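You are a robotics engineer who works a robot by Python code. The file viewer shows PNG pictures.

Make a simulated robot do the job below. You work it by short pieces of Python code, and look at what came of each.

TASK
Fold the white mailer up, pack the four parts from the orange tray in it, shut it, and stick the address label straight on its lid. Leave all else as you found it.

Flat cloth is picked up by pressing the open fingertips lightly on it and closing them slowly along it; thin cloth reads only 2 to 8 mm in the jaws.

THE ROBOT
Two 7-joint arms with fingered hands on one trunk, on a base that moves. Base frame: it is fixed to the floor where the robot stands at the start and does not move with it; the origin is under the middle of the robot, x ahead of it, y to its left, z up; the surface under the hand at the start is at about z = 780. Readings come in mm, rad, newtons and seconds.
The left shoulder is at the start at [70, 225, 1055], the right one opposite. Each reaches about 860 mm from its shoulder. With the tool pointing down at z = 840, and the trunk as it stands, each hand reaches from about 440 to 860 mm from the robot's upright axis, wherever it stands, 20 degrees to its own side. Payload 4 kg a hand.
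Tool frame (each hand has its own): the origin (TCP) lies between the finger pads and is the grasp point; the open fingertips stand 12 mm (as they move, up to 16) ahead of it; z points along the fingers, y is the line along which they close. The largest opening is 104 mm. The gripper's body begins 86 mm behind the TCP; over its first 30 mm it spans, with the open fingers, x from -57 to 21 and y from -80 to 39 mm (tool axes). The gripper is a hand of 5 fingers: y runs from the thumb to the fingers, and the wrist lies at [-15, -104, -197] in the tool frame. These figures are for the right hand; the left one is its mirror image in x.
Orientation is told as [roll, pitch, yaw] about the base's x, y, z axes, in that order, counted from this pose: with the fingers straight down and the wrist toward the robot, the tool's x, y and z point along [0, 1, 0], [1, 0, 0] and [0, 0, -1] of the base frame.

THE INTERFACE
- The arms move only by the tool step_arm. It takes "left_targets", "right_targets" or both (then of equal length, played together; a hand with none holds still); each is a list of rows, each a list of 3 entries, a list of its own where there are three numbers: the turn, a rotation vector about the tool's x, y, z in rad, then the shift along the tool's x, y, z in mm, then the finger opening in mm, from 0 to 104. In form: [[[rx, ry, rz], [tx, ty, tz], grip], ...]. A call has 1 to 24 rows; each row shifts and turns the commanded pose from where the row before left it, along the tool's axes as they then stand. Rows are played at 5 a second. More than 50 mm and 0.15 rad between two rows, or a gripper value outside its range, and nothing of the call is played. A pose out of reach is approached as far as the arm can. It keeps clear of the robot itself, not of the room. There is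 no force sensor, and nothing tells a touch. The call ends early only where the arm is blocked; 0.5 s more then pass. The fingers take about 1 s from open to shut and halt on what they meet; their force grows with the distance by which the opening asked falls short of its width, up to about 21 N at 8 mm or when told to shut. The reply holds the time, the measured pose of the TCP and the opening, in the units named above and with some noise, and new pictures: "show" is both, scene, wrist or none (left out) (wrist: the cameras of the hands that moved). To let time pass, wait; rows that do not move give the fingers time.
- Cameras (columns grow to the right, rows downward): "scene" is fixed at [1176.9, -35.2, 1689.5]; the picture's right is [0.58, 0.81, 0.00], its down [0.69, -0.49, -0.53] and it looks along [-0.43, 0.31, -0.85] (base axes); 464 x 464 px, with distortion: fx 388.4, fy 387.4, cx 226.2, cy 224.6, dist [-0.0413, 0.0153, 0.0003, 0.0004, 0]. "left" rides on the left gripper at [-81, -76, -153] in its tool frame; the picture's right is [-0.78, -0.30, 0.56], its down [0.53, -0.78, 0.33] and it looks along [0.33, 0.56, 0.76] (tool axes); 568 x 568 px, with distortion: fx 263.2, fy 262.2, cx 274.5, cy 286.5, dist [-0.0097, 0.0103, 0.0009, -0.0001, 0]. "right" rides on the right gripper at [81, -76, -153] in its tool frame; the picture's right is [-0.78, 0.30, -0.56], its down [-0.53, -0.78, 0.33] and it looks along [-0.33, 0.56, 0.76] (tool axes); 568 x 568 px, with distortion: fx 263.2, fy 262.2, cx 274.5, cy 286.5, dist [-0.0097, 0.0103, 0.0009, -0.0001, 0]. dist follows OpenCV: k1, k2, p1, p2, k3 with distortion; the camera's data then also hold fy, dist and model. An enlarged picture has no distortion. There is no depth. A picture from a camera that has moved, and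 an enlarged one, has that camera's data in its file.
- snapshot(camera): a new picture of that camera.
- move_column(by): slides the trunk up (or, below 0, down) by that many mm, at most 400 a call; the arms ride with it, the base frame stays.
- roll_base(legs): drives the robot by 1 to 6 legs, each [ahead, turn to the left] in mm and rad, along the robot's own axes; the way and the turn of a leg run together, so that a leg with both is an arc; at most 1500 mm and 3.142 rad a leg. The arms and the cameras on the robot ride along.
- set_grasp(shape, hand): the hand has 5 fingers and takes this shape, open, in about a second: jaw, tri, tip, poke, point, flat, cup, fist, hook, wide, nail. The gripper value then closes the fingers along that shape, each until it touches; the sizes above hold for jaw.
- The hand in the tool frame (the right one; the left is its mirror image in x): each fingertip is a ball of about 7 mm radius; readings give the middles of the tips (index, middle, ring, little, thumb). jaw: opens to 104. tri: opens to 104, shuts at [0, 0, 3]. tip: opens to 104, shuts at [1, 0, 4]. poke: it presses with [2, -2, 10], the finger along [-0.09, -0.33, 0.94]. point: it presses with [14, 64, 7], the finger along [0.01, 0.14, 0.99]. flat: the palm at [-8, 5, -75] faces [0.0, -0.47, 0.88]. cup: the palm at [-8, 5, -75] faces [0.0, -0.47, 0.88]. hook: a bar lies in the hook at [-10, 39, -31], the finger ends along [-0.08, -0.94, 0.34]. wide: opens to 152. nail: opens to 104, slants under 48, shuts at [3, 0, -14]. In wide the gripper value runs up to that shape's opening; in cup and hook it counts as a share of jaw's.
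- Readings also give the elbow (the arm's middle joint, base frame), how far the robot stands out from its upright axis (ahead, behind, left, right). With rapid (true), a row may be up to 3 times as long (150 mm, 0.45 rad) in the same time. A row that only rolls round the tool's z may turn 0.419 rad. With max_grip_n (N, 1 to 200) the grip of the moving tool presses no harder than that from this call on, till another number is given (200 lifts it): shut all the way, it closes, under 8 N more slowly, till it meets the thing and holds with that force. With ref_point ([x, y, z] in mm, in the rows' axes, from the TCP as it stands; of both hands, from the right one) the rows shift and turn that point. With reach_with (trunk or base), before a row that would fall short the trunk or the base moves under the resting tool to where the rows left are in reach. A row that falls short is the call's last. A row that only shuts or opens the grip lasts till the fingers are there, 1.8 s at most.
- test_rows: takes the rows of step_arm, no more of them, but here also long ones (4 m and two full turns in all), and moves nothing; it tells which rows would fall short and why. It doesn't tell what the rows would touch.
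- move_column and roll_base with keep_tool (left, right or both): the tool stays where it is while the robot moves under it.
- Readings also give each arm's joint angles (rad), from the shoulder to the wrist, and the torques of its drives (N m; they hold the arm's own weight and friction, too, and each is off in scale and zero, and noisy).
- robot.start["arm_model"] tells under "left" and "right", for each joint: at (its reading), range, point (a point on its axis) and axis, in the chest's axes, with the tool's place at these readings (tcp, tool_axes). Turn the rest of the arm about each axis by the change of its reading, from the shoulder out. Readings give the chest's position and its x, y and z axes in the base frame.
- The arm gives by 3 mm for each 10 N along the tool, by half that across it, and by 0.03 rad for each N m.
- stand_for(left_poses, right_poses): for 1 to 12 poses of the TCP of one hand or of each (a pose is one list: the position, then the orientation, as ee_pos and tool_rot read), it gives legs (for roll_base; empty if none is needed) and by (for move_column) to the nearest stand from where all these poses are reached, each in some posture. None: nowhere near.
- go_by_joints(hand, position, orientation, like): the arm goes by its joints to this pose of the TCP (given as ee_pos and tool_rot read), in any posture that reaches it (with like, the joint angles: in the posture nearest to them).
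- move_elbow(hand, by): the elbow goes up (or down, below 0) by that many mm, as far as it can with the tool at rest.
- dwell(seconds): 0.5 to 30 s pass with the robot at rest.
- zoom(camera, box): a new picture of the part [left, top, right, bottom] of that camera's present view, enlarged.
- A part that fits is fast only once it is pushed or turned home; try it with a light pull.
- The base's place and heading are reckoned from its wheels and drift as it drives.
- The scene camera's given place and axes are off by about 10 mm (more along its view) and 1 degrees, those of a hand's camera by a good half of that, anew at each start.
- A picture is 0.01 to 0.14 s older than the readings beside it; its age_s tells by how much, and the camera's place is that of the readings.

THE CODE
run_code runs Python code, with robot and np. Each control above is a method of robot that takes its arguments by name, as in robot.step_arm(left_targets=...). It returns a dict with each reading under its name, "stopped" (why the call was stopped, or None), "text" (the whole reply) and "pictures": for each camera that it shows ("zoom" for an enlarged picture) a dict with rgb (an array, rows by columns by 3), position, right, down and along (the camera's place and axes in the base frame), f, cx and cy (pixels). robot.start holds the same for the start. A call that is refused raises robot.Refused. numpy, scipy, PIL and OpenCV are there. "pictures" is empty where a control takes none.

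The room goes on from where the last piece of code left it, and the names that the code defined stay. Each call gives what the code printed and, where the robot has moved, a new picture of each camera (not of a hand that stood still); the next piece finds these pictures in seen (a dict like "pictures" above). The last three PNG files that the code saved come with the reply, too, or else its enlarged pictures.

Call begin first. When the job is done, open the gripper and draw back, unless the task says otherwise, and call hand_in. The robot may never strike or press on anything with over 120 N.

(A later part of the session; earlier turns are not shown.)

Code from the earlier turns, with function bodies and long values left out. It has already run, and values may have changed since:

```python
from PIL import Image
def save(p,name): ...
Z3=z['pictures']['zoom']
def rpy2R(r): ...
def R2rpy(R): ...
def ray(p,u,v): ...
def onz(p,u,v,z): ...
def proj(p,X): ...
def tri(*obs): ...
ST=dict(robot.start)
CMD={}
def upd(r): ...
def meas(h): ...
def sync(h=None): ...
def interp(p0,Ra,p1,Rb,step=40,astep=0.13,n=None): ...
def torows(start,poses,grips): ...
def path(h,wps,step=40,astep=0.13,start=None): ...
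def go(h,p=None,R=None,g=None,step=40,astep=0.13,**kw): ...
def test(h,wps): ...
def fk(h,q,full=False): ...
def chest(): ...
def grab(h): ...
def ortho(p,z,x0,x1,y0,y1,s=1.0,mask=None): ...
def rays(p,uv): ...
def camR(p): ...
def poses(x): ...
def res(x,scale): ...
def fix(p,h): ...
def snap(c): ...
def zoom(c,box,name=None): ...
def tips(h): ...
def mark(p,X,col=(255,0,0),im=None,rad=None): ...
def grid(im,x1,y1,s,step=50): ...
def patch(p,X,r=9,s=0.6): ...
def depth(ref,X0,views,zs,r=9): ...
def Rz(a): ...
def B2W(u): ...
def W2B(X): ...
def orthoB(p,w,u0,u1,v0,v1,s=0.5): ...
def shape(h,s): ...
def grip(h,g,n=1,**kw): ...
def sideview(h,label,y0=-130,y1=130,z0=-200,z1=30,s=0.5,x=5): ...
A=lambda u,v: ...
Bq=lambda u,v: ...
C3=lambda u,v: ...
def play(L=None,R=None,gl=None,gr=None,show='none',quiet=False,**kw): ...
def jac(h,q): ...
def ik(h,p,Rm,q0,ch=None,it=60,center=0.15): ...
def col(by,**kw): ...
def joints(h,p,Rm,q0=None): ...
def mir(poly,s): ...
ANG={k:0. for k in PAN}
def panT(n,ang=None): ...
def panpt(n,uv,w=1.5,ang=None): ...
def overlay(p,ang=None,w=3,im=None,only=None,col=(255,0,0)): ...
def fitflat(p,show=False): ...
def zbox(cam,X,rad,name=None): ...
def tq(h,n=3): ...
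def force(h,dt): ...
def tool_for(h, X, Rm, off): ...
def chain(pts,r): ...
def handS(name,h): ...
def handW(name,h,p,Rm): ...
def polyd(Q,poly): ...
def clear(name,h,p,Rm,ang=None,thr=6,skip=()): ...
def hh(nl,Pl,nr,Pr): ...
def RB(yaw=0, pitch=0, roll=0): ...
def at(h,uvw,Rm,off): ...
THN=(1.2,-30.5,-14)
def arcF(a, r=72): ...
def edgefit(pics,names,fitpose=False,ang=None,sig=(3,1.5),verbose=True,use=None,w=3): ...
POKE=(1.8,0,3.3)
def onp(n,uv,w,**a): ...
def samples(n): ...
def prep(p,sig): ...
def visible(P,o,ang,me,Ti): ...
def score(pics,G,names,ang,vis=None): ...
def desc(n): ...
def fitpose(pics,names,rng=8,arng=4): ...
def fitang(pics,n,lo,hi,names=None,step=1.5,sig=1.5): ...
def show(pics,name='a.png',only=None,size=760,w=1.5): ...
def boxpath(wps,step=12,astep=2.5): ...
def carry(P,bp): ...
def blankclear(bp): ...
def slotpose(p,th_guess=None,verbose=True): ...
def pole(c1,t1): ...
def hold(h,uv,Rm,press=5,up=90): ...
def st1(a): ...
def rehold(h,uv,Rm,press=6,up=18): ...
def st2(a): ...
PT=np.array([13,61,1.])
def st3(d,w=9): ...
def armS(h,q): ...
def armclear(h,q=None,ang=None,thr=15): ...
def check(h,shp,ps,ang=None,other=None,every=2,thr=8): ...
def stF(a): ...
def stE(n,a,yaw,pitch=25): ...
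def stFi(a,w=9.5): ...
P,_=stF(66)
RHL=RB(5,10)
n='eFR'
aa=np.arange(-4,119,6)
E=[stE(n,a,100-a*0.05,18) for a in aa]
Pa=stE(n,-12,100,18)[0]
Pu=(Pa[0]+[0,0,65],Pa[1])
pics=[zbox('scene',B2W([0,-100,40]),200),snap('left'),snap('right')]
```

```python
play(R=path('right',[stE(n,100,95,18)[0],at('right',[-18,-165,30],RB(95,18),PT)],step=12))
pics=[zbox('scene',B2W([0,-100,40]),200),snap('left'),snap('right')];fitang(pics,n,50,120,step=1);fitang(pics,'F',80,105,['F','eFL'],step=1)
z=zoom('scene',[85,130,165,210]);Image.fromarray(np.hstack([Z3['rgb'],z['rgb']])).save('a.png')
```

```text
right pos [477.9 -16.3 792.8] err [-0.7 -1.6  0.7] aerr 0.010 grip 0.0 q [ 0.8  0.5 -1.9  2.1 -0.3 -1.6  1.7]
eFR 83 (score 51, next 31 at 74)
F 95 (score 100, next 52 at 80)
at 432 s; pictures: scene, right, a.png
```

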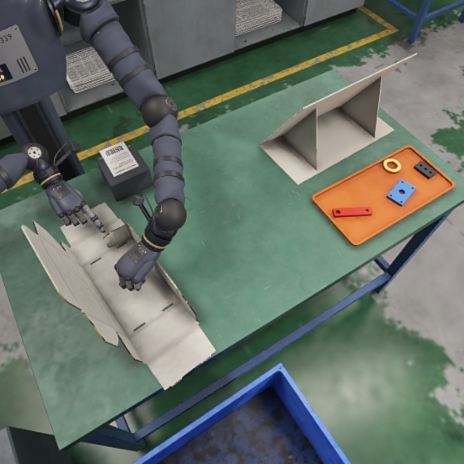

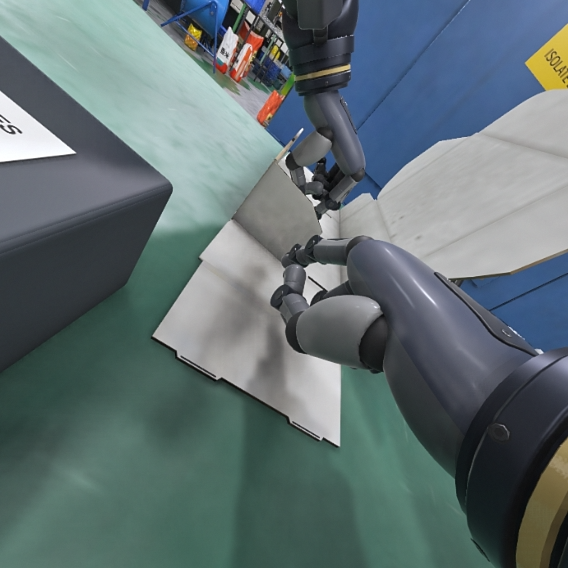

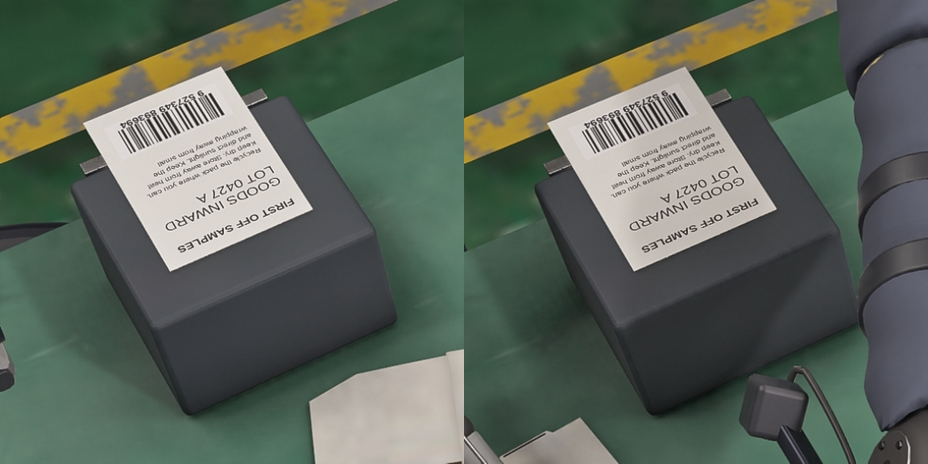

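```python
ANG['F']=93
def st2(a):
    ang=dict(ANG,B=a)
    return at('right',panpt('B',(134,-85),-6.5,ang)[0],RB(150,30),PT),ang
wp=[at('right',[-10,-215,45],RB(100,25),PT),at('right',[70,-225,45],RB(115,30),PT),at('right',[130,-190,50],RB(140,30),PT),st2(62)[0]]
check('right','point',path('right',wp),other='poke',thr=5,every=1)
check('right','point',[st2(a)[0] for a in(81,95,108)],[st2(a)[1] for a in(81,95,108)],other='poke',thr=3,every=1)
print(test('right',wp)[:200])
```

```text
8 [ 494.8 -193.3  800.4] ['ik e 0.00 mg 0.03']
  9 [ 532.5 -186.1  800. ] ['ik e 0.05 mg 0.00']
  10 [ 570.1 -178.9  799.7] ['ik e 0.22 mg 0.00']
  11 [ 607.8 -171.7  799.3] ['ik e 0.46 mg 0.00']
checked 12 q end [ 1.6  0.7 -2.6  1.6 -1.9 -0.7  3. ]
  0 [ 607.  -154.4  807.9] [('index', 'B', -3)]
  1 [ 606.3 -140.3  810.3] [('index', 'B', -2)]
  2 [ 605.7 -127.1  809.5] [('index', 'B', -1)]
checked 3 q end [ 0.6  0.9 -1.2  1.7 -0.8  0.4  1.7]
every row is in reach
right fingertips at the last pose, as now bent (base frame): [[619.0, -118.0, 831.0], [599.0, -209.0, 846.0], [610.0, -220.0, 849.0], [619.0, -228.0, 852.0], [596.0, -153.0, 838.
at 432 s; pictures: scene
```

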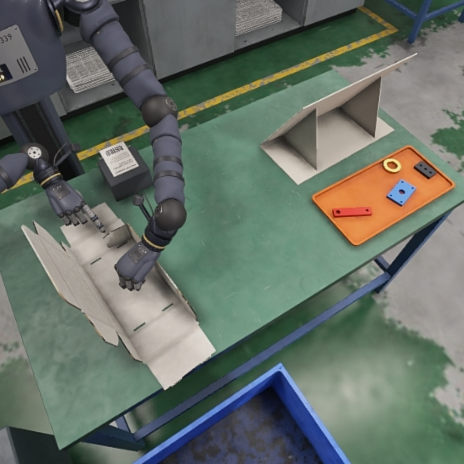

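```python
def st2(a):
    ang=dict(ANG,B=a)
    return at('right',panpt('B',(134,-97),-6.5,ang)[0],RB(128,30),PT),ang
wp=[at('right',[-10,-215,45],RB(100,25),PT),at('right',[70,-225,45],RB(110,30),PT),at('right',[125,-190,50],RB(122,30),PT),st2(62)[0]]
print([clear('point','right',*st2(a)[0],st2(a)[1],thr=3) for a in(81,95,108)])
t=test('right',wp+[st2(108)[0]]);print(t[:100]);assert t.startswith('every')
play(R=path('right',wp,step=25));print(armclear('right'))
play(R=path('right',[st2(a)[0] for a in np.arange(74,110.1,6)],step=12));upd(robot.dwell(seconds=1.5))
pics=[zbox('scene',B2W([30,0,60]),300),snap('left')];fitang(pics,'B',90,120,['B','eBL','eBR'],step=1)
play(R=path('right',[st2(a)[0] for a in np.arange(100,60,-9)],step=12))
pics=[zbox('scene',B2W([30,0,60]),300),snap('left')];fitang(pics,'B',70,105,['B','eBL','eBR','lid','dL','dR'],step=1);fitang(pics,'lid',-15,15,['lid','dL','dR'],step=1);show(pics,size=640)
```

```text
[[('index', 'B', -2), ('index', 'lid', 1), ('index', 'dR', 2)], [('index', 'B', -2)], [('index', 'B', -1)]]
every row is in reach
right fingertips at the last pose, as now bent (base frame): [[605.0, -74.0, 8
right pos [ 574.7 -164.8  796.9] err [-2.1 -1.3 -2.4] aerr 0.009 grip 0.0 q [ 1.1  1.1 -2.1  1.9 -1.1 -0.5  2.3]
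[]
right pos [ 572.8 -118.3  808. ] err [-1.8 -1.3 -1.1] aerr 0.008 grip 0.0 q [ 1.2  1.  -2.1  2.  -0.9 -0.6  2.1]
B 110 (score 68, next 57 at 93)
right pos [ 574.7 -164.6  801.1] err [-2.  -2.7  0.6] aerr 0.009 grip 0.2 q [ 1.1  1.1 -2.   1.9 -1.1 -0.5  2.3]
B 80 (score 144, next 67 at 95)
lid -1 (score 83, next 39 at 12)
at 442 s; pictures: scene, right, a.png
```

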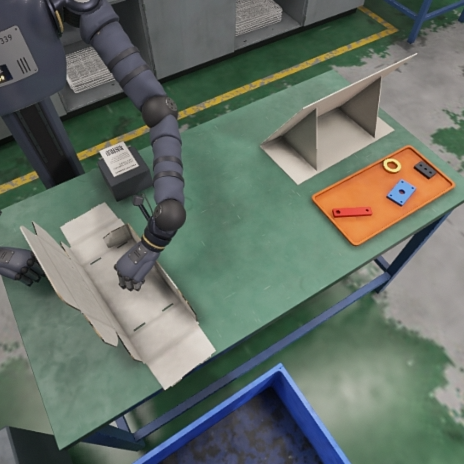

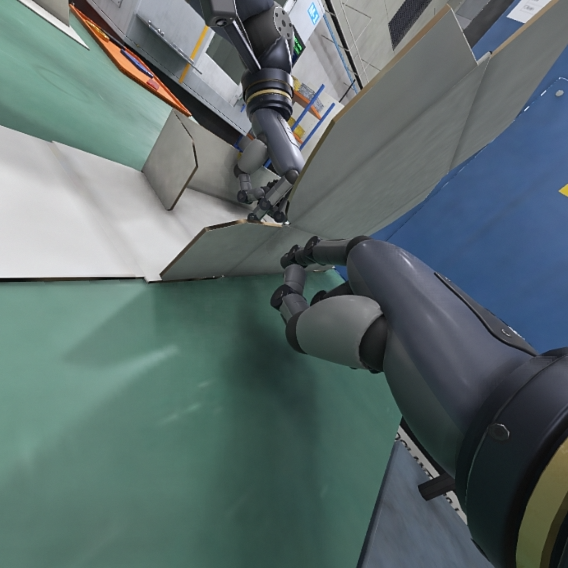

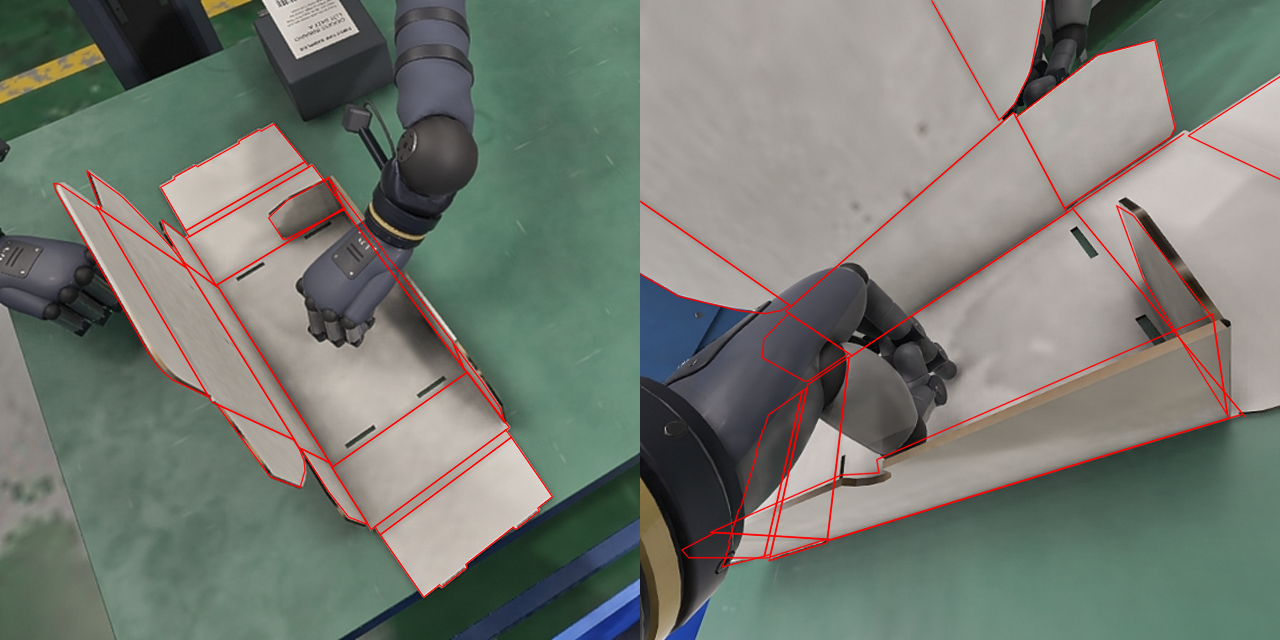

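```python
play(R=path('right',[st2(a)[0] for a in np.arange(77,119.1,6)],step=12));upd(robot.dwell(seconds=2))
play(R=path('right',[st2(a)[0] for a in np.arange(117,72,-2)],step=12))
pics=[zbox('scene',B2W([30,0,60]),300),snap('left')];fitang(pics,'B',70,105,['B','eBL','eBR','lid','dL','dR'],step=1);fitang(pics,'lid',-15,15,['lid','dL','dR'],step=1)
```

```text
right pos [ 574.  -111.   807.1] err [-0.1 -2.8  0.6] aerr 0.011 grip 0.2 q [ 1.1  0.9 -2.1  2.  -0.9 -0.6  2.1]
right pos [ 574.6 -154.7  804.6] err [-1.7 -0.8 -0.4] aerr 0.007 grip 0.0 q [ 1.1  1.  -2.1  1.9 -1.1 -0.5  2.3]
B 87 (score 114, next 64 at 96)
lid -1 (score 69, next 35 at 8)
at 451 s; pictures: scene, right, 542_zoom.png
```

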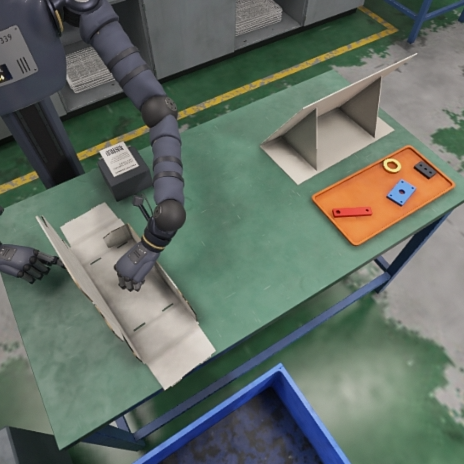

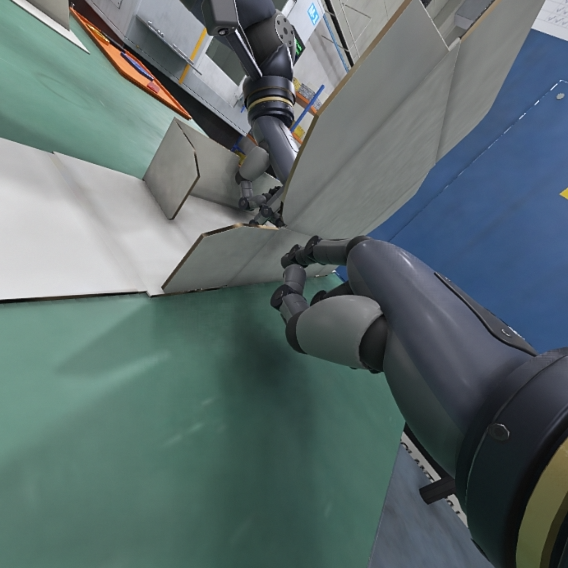

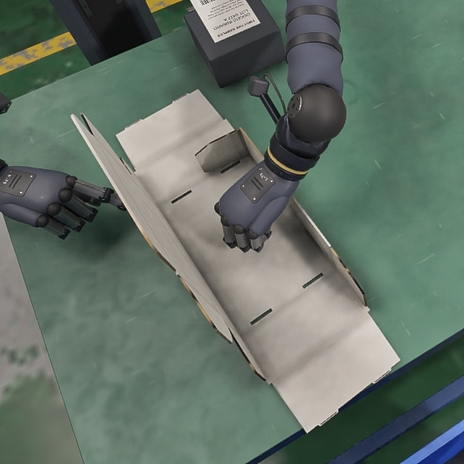

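```python
n='eBR';aa=np.arange(-4,123,6);ANG['F']=91
E=[stE(n,a,100-max(a,0)*0.24,28) for a in aa]
Pa=stE(n,-20,105,28)[0]
check('right','point',path('right',[Pa],step=15),other='poke',thr=3,every=2)
check('right','point',[e[0] for e in E],[e[1] for e in E],other='poke',thr=4,every=3)
t=test('right',[Pa]+[e[0] for e in E[::3]]);print(t[:200])
```

```text
checked 6 q end [ 0.7  1.  -1.9  2.2 -0.8 -1.1  1.9]
  0 [ 483.4 -126.2  781.1] [('index', 'eBR', -1)]
  3 [ 480.2 -105.5  782. ] [('index', 'eBR', -2)]
  6 [482.5 -84.1 782.9] [('index', 'eBR', -2)]
  9 [490.3 -64.7 783.7] [('index', 'eBR', -2)]
  12 [502.7 -48.7 784.3] [('index', 'eBR', -2)]
  15 [518.5 -37.3 784.6] [('index', 'eBR', -2), ('cam', 'DISP', 12)]
  18 [536.  -31.3 784.7] [('index', 'eBR', -2), ('cam', 'DISP', 5)]
  21 [553.5 -30.8 784.4] [('index', 'eBR', -2), ('thumb', 'eFR', 2), ('cam', 'DISP', 5)]
checked 22 q end [ 0.4  0.3 -1.4  1.8 -0.7 -1.7  1.6]
every row is in reach
right fingertips at the last pose, as now bent (base frame): [[609.0, -34.0, 814.0], [517.0, -32.0, 832.0], [508.0, -45.0, 835.0], [503.0, -56.0, 839.0], [571.0, -19.0, 823.0]]
at 451 s; pictures: scene
```

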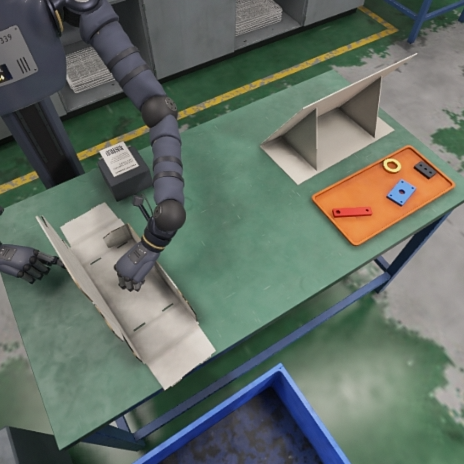

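```python
E=[stE(n,a,100-max(a,0)*0.19,28-max(a,0)*0.1) for a in aa]
check('right','point',[e[0] for e in E],[e[1] for e in E],other='poke',thr=4,every=3)
bad=[c for e in E for c in clear('point','right',*e[0],e[1],thr=2) if c[1]!='eBR'];print(bad)
if not bad:
    play(R=path('right',[Pa],step=20));play(R=[e[0] for e in E]);upd(robot.dwell(seconds=1.5))
    play(R=path('right',[stE(n,100,80,18)[0],at('right',[10,-165,30],RB(85,18),PT)],step=8))
    pics=[zbox('scene',B2W([0,-100,40]),200),snap('left'),snap('right')];fitang(pics,'B',75,100,['B','eBL','lid','dL','dR'],step=1);fitang(pics,n,50,120,step=1);fitang(pics,'eFR',60,110,step=1);show(pics,size=640,only=['base','F','B','eFR','eBR','oR','iR'])
```

```text
0 [ 483.4 -126.2  781.1] [('index', 'eBR', -1)]
  3 [ 479.8 -106.2  783.4] [('index', 'eBR', -2)]
  6 [481.6 -85.7 786. ] [('index', 'eBR', -2)]
  9 [488.7 -67.1 788.5] [('index', 'eBR', -3)]
  12 [500.5 -51.9 790.9] [('index', 'eBR', -3)]
  15 [515.5 -41.2 793.1] [('index', 'eBR', -3)]
  18 [532.3 -35.8 794.9] [('index', 'eBR', -2)]
  21 [549.  -35.9 796.5] [('index', 'eBR', -2)]
checked 22 q end [ 0.6  0.4 -1.4  2.  -0.3 -1.7  1.5]
[]
right pos [ 489.2 -146.2  781.1] err [-2.7 -1.1  0.8] aerr 0.005 grip 0.0 q [ 0.9  0.9 -2.1  2.2 -0.8 -1.2  2. ]
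right pos [547.  -35.9 797.3] err [-2.   0.   0.8] aerr 0.008 grip 95.8 q [ 0.8  0.4 -1.6  2.  -0.1 -1.7  1.8]
right pos [476.3 -33.9 792.4] err [-0.9 -1.3  0.3] aerr 0.009 grip 96.2 q [ 0.8  0.4 -1.8  2.1 -0.3 -1.8  1.8]
B 81 (score 153, next 29 at 94)
eBR 85 (score 56, next 32 at 95)
eFR 79 (score 56, next 29 at 70)
at 461 s; pictures: scene, right, a.png
```

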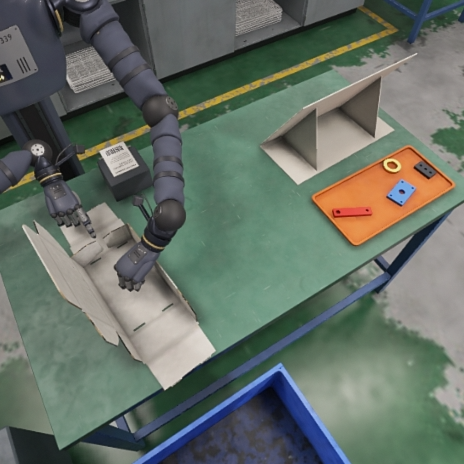

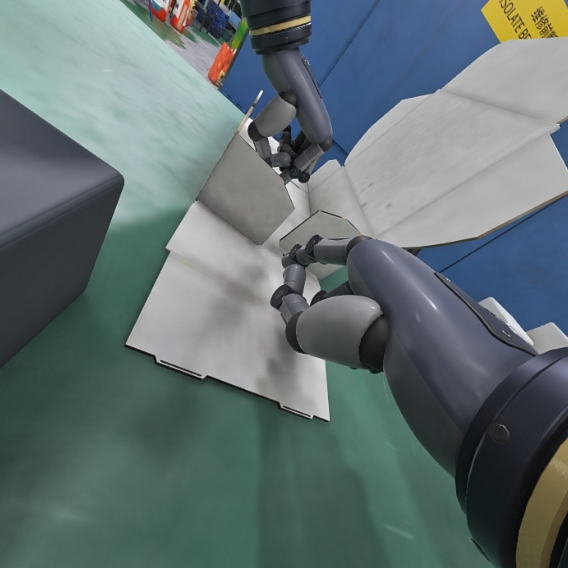

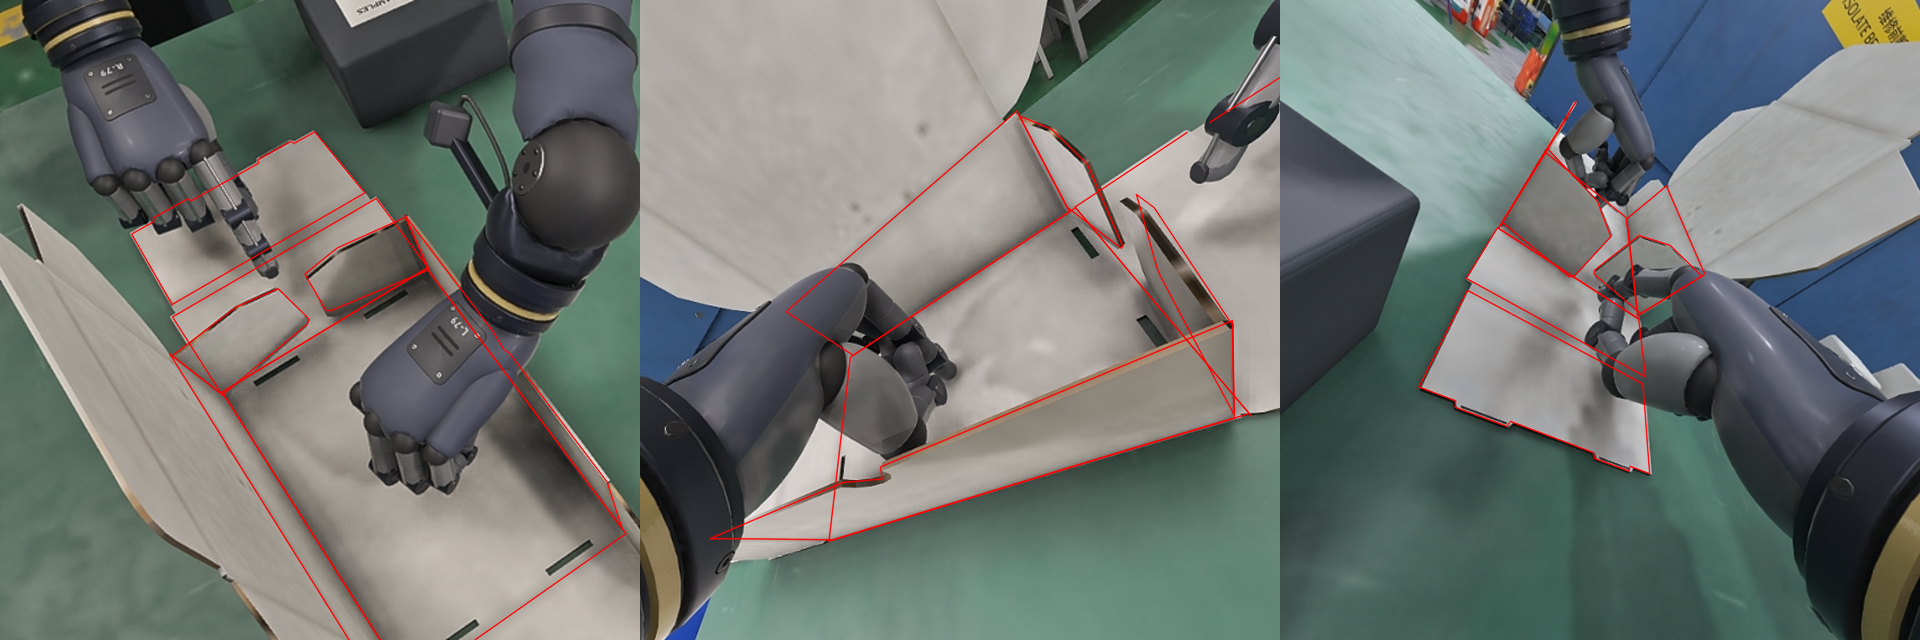

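```python
ANG['eFR']=81
go('right',*at('right',[0,-200,90],RB(90,15),PT))
shape('right','nail');grip('right',46,2);print(ST['right_fingertips'])
rehold('left',(-3,22),RB(5,8),press=8)
pics=[zbox('scene',B2W([0,-100,40]),260),snap('right')];fitpose(pics,['base','oR','iR','oL','iL'],2,1)
RN=RB(90,10)
def arcS(a,r=73.5,sv=-1,u=-3):
    t=np.radians(a);return [u,sv*(195.5+r*np.cos(t)-3),r*np.sin(t)+9]
ps=[at('right',[-3,-283,30],RN,THN),at('right',[-3,-283,8],RN,THN)]
check('right','nail48',path('right',ps),other='poke',thr=2,every=1)
aa=[0,20,40,60,80,95]
check('right','nail48',[at('right',arcS(a),RN,THN) for a in aa],[dict(ANG,sR=a/2,iR=a/2) for a in aa],other='poke',thr=4,every=1)
print(test('right',ps+[at('right',arcS(a),RN,THN) for a in aa])[:300])
```

```text
right pos [442. -31. 855.] err [-0.1 -1.6 -0.2] aerr 0.007 grip 96.2 q [ 0.8  0.4 -1.8  2.4 -0.2 -1.9  1.7]
right pos [442.  -31.3 855.1] err [-0.1 -1.9 -0.1] aerr 0.007 grip 44.8 q [ 0.8  0.4 -1.8  2.4 -0.2 -1.9  1.7]
[[1.5, 29.9, -14.0], [-8.7, -3.6, -48.5], [-24.6, -6.5, -54.6], [-36.3, -7.9, -61.8], [1.0, -30.8, -13.6]]
left pos [722.9  -1.9 791.6] err [-1.  -2.5  7. ] aerr 0.010 grip 0.1 q [ 0.9  0.1 -0.8  0.8  1.4 -1.1 -1.2]
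pose [700.   -4.2 780. ] -87.23 score 236
  2 [449.7 -14.5 779.5] [('thumb', 'table', 1)]
checked 3 q end [ 0.7  0.4 -1.7  2.1 -0.2 -1.7  1.6]
  0 [466.6 -13.7 780.5] [('thumb', 'table', 2), ('thumb', 'iR', -1)]
  1 [471.1 -13.5 805.6] [('thumb', 'iR', -1)]
  2 [483.8 -12.9 827.8] [('thumb', 'iR', -1)]
  3 [503.4 -11.9 844.2] [('thumb', 'iR', -1)]
  4 [527.3 -10.8 852.9] [('thumb', 'iR', -1)]
  5 [546.5  -9.8 853.7] [('thumb', 'iR', -1)]
checked 6 q end [ 0.8  0.4 -1.5  2.1  0.1 -1.6  1.4]
every row is in reach
right fingertips at the last pose, as now bent (base frame): [[572.0, -9.0, 873.0], [533.0, -21.0, 900.0], [529.0, -37.0, 907.0], [528.0, -49.0, 913.0], [512.0, -12.0, 862.0]]
at 468 s; pictures: scene, right, left, 561_zoom.png
```

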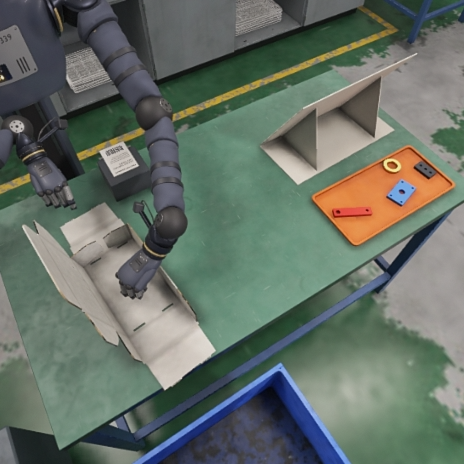

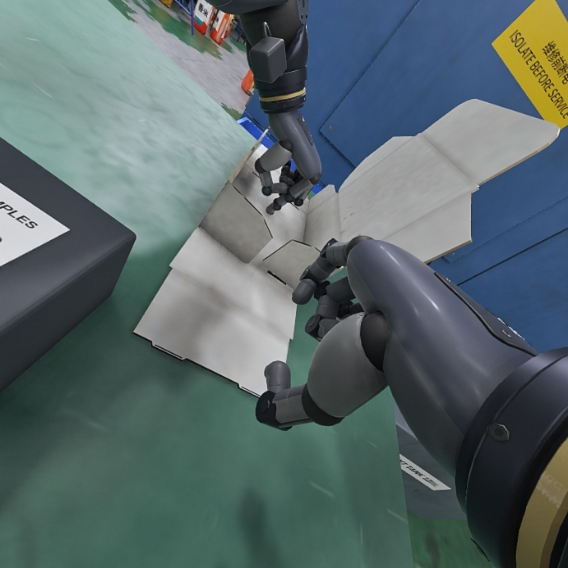

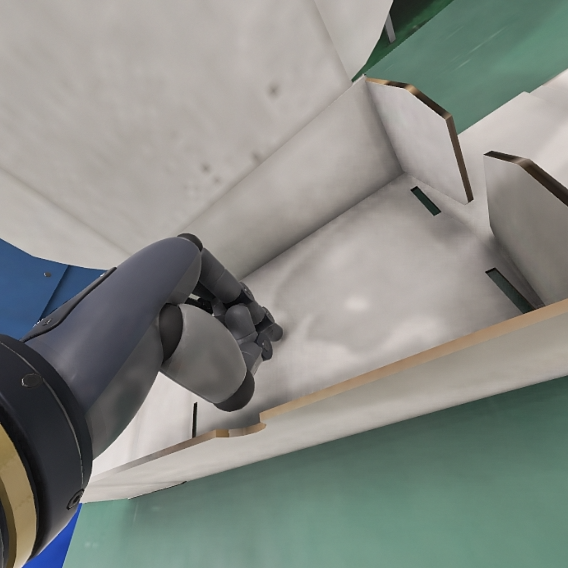

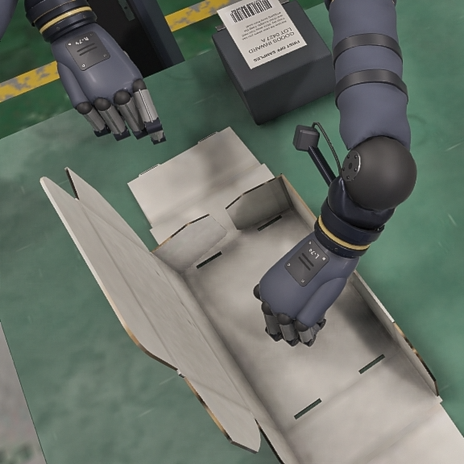

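```python
play(R=path('right',[at('right',[-3,-283,30],RN,THN)]));go('right',*at('right',[-3,-283,14],RN,THN),step=6,quiet=True);t0=tq('right',2)
for v,w in ((-283,8),(-282,6),(-276,6),(-271,6),(-267,6.5),(-265.5,10),(-265.5,14),(-265.5,19)):
    go('right',*at('right',[-3,v,w],RN,THN),step=2.5,quiet=True);print(v,w,W2B(tips('right')[4]),force('right',tq('right',1)-t0))
zbox('right',tips('right')[4],70,'a.png')
```

```text
right pos [450.1 -17.3 801.2] err [ 0.4 -2.8 -0.3] aerr 0.009 grip 44.8 q [ 0.8  0.4 -1.8  2.2 -0.1 -1.8  1.7]
-283 8 [  -2.7 -285.7    7.1] [ 0.1  0.7 -1.9]
-282 6 [  -3.4 -286.1    7.7] [ 2.   0.9 -5.1]
-276 6 [  -3.6 -277.     8.4] [ 0.2 -1.4 -3.4]
-271 6 [  -2.2 -273.7    8.8] [ 3.4 -0.4 -4.4]
-267 6.5 [  -1.4 -273.2    7.3] [ 7.6  1.9 -4.7]
-265.5 10 [  -4.9 -270.9    9.2] [8.5 0.6 1. ]
-265.5 14 [  -2.3 -270.5   14.5] [ 7.4 -1.5  0.5]
-265.5 19 [  -2.9 -268.4   18.9] [ 5.6  0.6 -1.4]
at 483 s; pictures: scene, right, a.png
```

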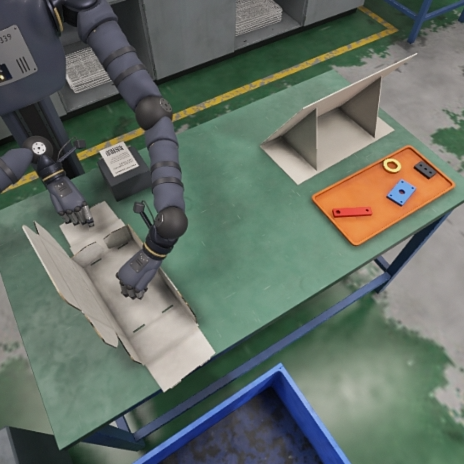

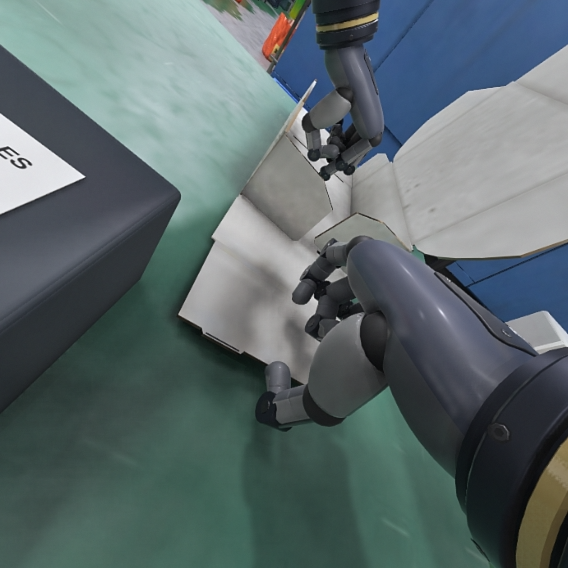

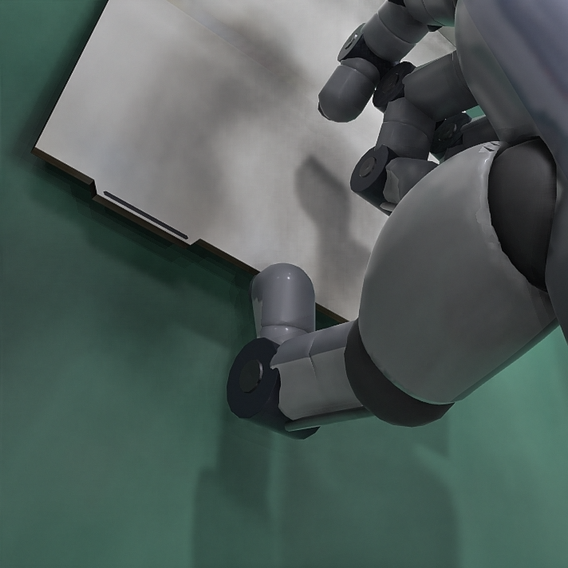

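```python
def arcS(a,r): 
    t=np.radians(a);return [-3,-188.5-r*np.cos(t),9+r*np.sin(t)]
play(R=[at('right',arcS(a,77.3-a*0.055),RN,THN) for a in np.arange(10,51,3)]);print(W2B(tips('right')[4]),force('right',tq('right',1)-t0))
ANG.update(sR=25,iR=25)
pics=[zbox('scene',B2W([0,-100,40]),260),snap('right'),snap('left')];fitpose(pics,['base','oR','oL','iL','F','eFL'],3,1);show(pics,size=640,only=['base','F','B','eFR','eBR','oR','sR','iR'])
```

```text
right pos [490.8 -13.2 837.2] err [-4.4 -0.9  0.4] aerr 0.008 grip 45.6 q [ 0.9  0.4 -1.7  2.2  0.  -1.7  1.6]
[  -2.3 -241.9   66.3] [ 8.5  1.3 -4.3]
pose [703.9  -6.9 780. ] -87.67 score 277
at 486 s; pictures: scene, right, a.png
```

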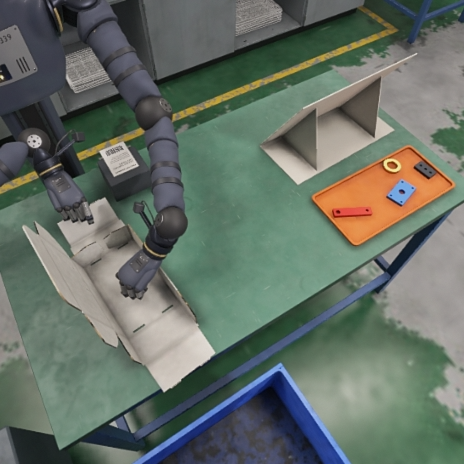

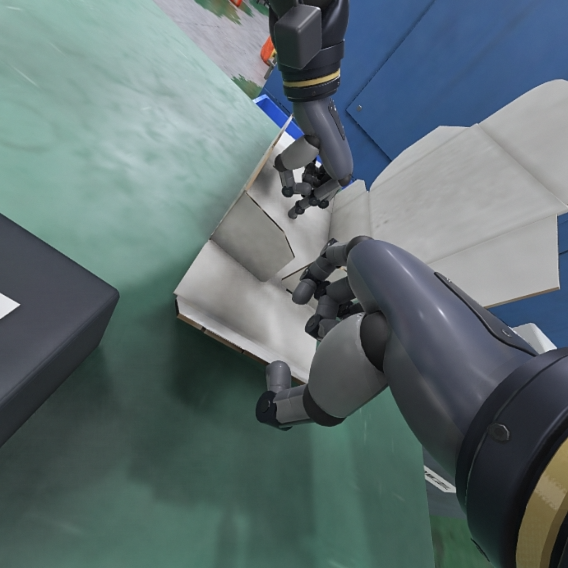

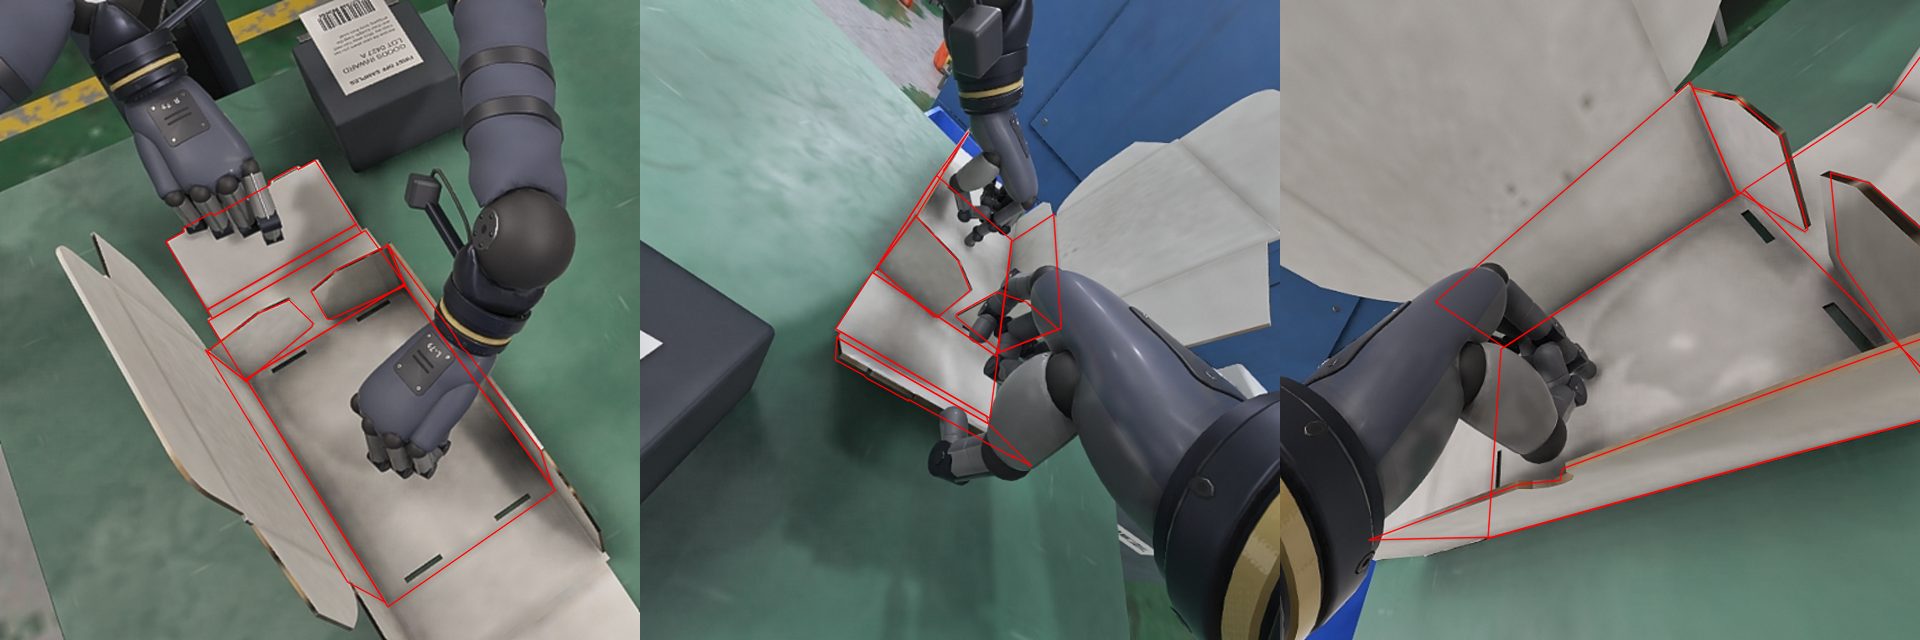

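```python
c0=W2B(CMD['right'][0]+CMD['right'][1]@np.array(THN));print(c0)
RN=RB(90,10)
def arcS(a,r): 
    t=np.radians(a);return [c0[0],-192.5-r*np.cos(t),9+r*np.sin(t)]
r0=np.hypot(c0[1]+192.5,c0[2]-9);print(r0)
play(R=[at('right',arcS(a,r0-(a-49)*0.035),RN,THN) for a in np.arange(52,95,3)]);print(W2B(tips('right')[4]),force('right',tq('right',3)-t0))
ANG.update(sR=47,iR=47);pa=snap('left')
play(R=[at('right',arcS(a,r),RN,THN) for a,r in((90,73),(85,74),(80,76),(75,79),(70,84),(66,92),(62,104),(60,118))])
def fit2(pics,a,b,names,lo,hi,step=2):
    G=[prep(p,1.5) for p in pics];best=[]
    for x in np.arange(lo,hi+.1,step): best.append((score(pics,G,names,dict(ANG,**{a:x/2,b:x/2}),{}),x))
    s_,x=max(best);ANG[a]=ANG[b]=x/2;print('rho',x,'score %.0f'%s_)
pics=[zbox('scene',B2W([0,-100,40]),260),snap('right'),snap('left')];fit2(pics,'sR','iR',['iR','sR'],20,100);show(pics,size=640,only=['base','F','B','eFR','eBR','oR','sR','iR'])
```

```text
[  -4.  -241.2   65.3]
74.47232155289777
right pos [547.5 -11.9 853.5] err [-1.5 -1.5  0.3] aerr 0.003 grip 46.0 q [ 0.9  0.4 -1.6  2.1  0.1 -1.6  1.6]
[  -2.3 -189.    82.4] [4.6 0.7 1.1]
right pos [482.  -14.7 882.4] err [-2.9 -1.7 -0.3] aerr 0.004 grip 46.0 q [ 0.9  0.4 -1.6  2.3  0.1 -1.9  1.6]
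rho 20.0 score 90
at 493 s; pictures: scene, right, a.png
```

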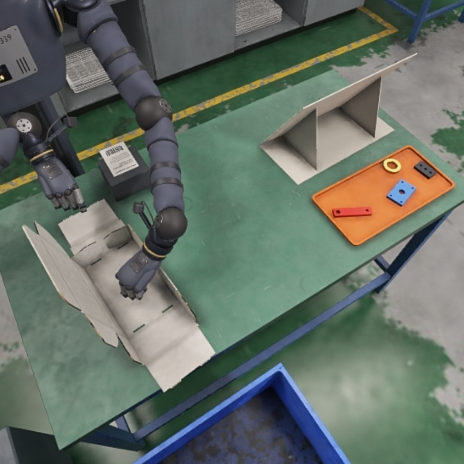

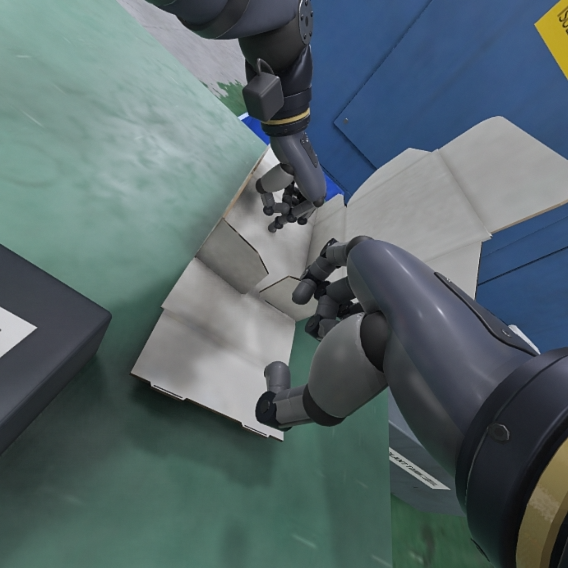

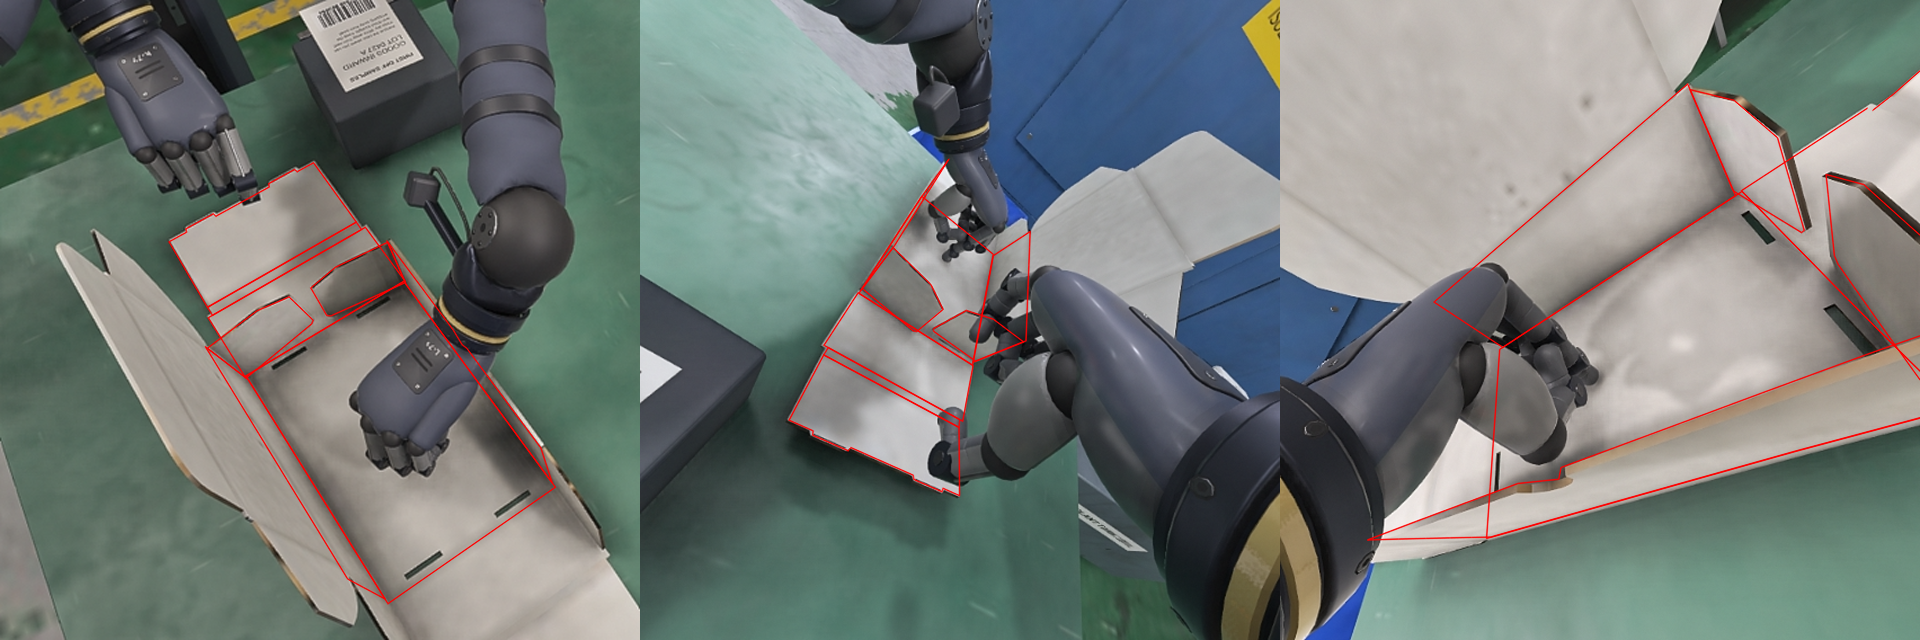

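```python
save(pa,'a.png');fit2(pics,'sR','iR',['iR','sR'],0,40,1)
```

```text
rho 19.0 score 93
at 493 s; pictures: a.png
```

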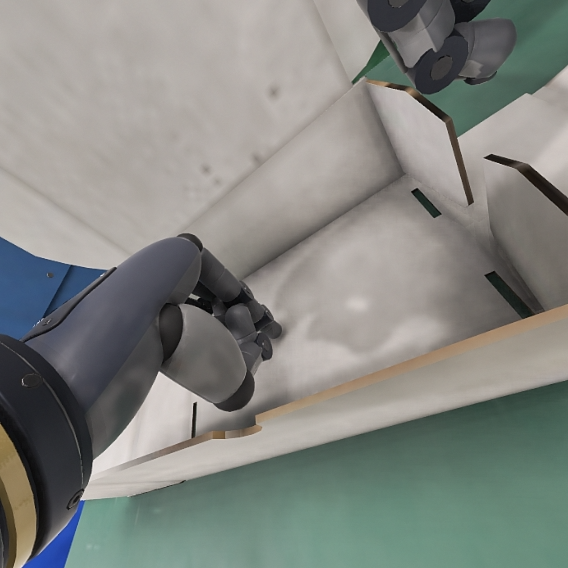

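```python
def thn(g): return (1.2,-(g/2+7.3),-14)
def stS(al,rho,g,pitch,r=60,sv=-1,u=-5,w=-6.5):
    s_='R' if sv<0 else 'L';ang=dict(ANG,**{'o'+s_:al,'s'+s_:rho/2,'i'+s_:rho/2})
    return at('right' if sv<0 else 'left',panpt('i'+s_,(u,sv*(200+r)),w,ang)[0],RB(-sv*90,pitch),thn(g)),ang,g
pre=[at('right',[-5,-280,45],RB(90,15),THN),at('right',[-5,-280,12],RB(90,15),THN),at('right',[-5,-258,12],RB(90,15),THN)]
check('right','nail48',path('right',pre,step=20),other='poke',thr=3,every=1)
K=[stS(al,19+al*0.4,46-21*min(1,al/60),15) for al in np.arange(0,91,3)]
check('right','nail48',[k[0] for k in K],[k[1] for k in K],other='poke',thr=3,every=3)
print(test('right',pre+[k[0] for k in K[::4]])[:200])
```

```text
7 [479.  -12.2 786.4] [('thumb', 'iR', 2)]
checked 8 q end [ 0.6  0.4 -1.6  2.1 -0.4 -1.6  1.5]
  0 [477.6 -12.3 789.3] [('thumb', 'iR', 0)]
  3 [481.4 -12.1 814.3] [('thumb', 'iR', 1)]
  6 [489.9 -11.8 837.7] [('thumb', 'iR', 3)]
checked 31 q end [ 0.9  0.4 -1.3  1.9  0.1 -1.5  1.3]
every row is in reach
right fingertips at the last pose, as now bent (base frame): [[664.0, -5.0, 921.0], [622.0, -17.0, 945.0], [618.0, -33.0, 951.0], [616.0, -45.0, 958.0], [604.0, -8.0, 906.0]]
at 493 s; pictures: scene
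```

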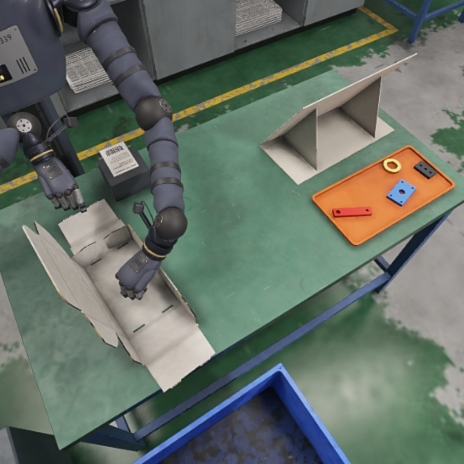

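```python
play(R=path('right',pre[:1],step=25));play(R=path('right',pre[1:],step=8))
play(R=[k[0] for k in K[:17]],gr=[k[2] for k in K[:17]])
def fitside(pics,s_,alr,rr,step=2.5):
    G=[prep(p,1.5) for p in pics];best=[]
    for al in np.arange(alr[0],alr[1]+.1,step):
        vis={}
        for x in np.arange(rr[0],rr[1]+.1,step):
            a=dict(ANG,**{'o'+s_:al,'s'+s_:x/2,'i'+s_:x/2});best.append((score(pics,G,['o'+s_,'s'+s_,'i'+s_],a,vis),al,x))
    s0,al,x=max(best);ANG.update({'o'+s_:al,'s'+s_:x/2,'i'+s_:x/2});print('outer',al,'rho',x,'score %.0f'%s0)
SR=['base','F','B','eFR','eBR','oR','sR','iR']
pics=[zbox('scene',B2W([0,-100,60]),220),snap('right'),snap('left')];fitside(pics,'R',(25,70),(15,70));show(pics,size=640,only=SR)
```

```text
right pos [454.9 -13.3 817.9] err [-2.1 -0.2 -1.5] aerr 0.005 grip 46.0 q [ 0.8  0.4 -1.8  2.2 -0.2 -1.8  1.7]
right pos [477.5 -13.5 786.9] err [-1.5 -1.3  0.5] aerr 0.003 grip 46.0 q [ 0.8  0.4 -1.8  2.1 -0.2 -1.7  1.7]
right pos [543.5 -10.4 894.3] err [-2.2 -0.9  0.3] aerr 0.005 grip 29.6 q [ 1.   0.4 -1.6  2.2  0.1 -1.7  1.6]
outer 42.5 rho 47.5 score 82
at 501 s; pictures: scene, right, left, a.png
```

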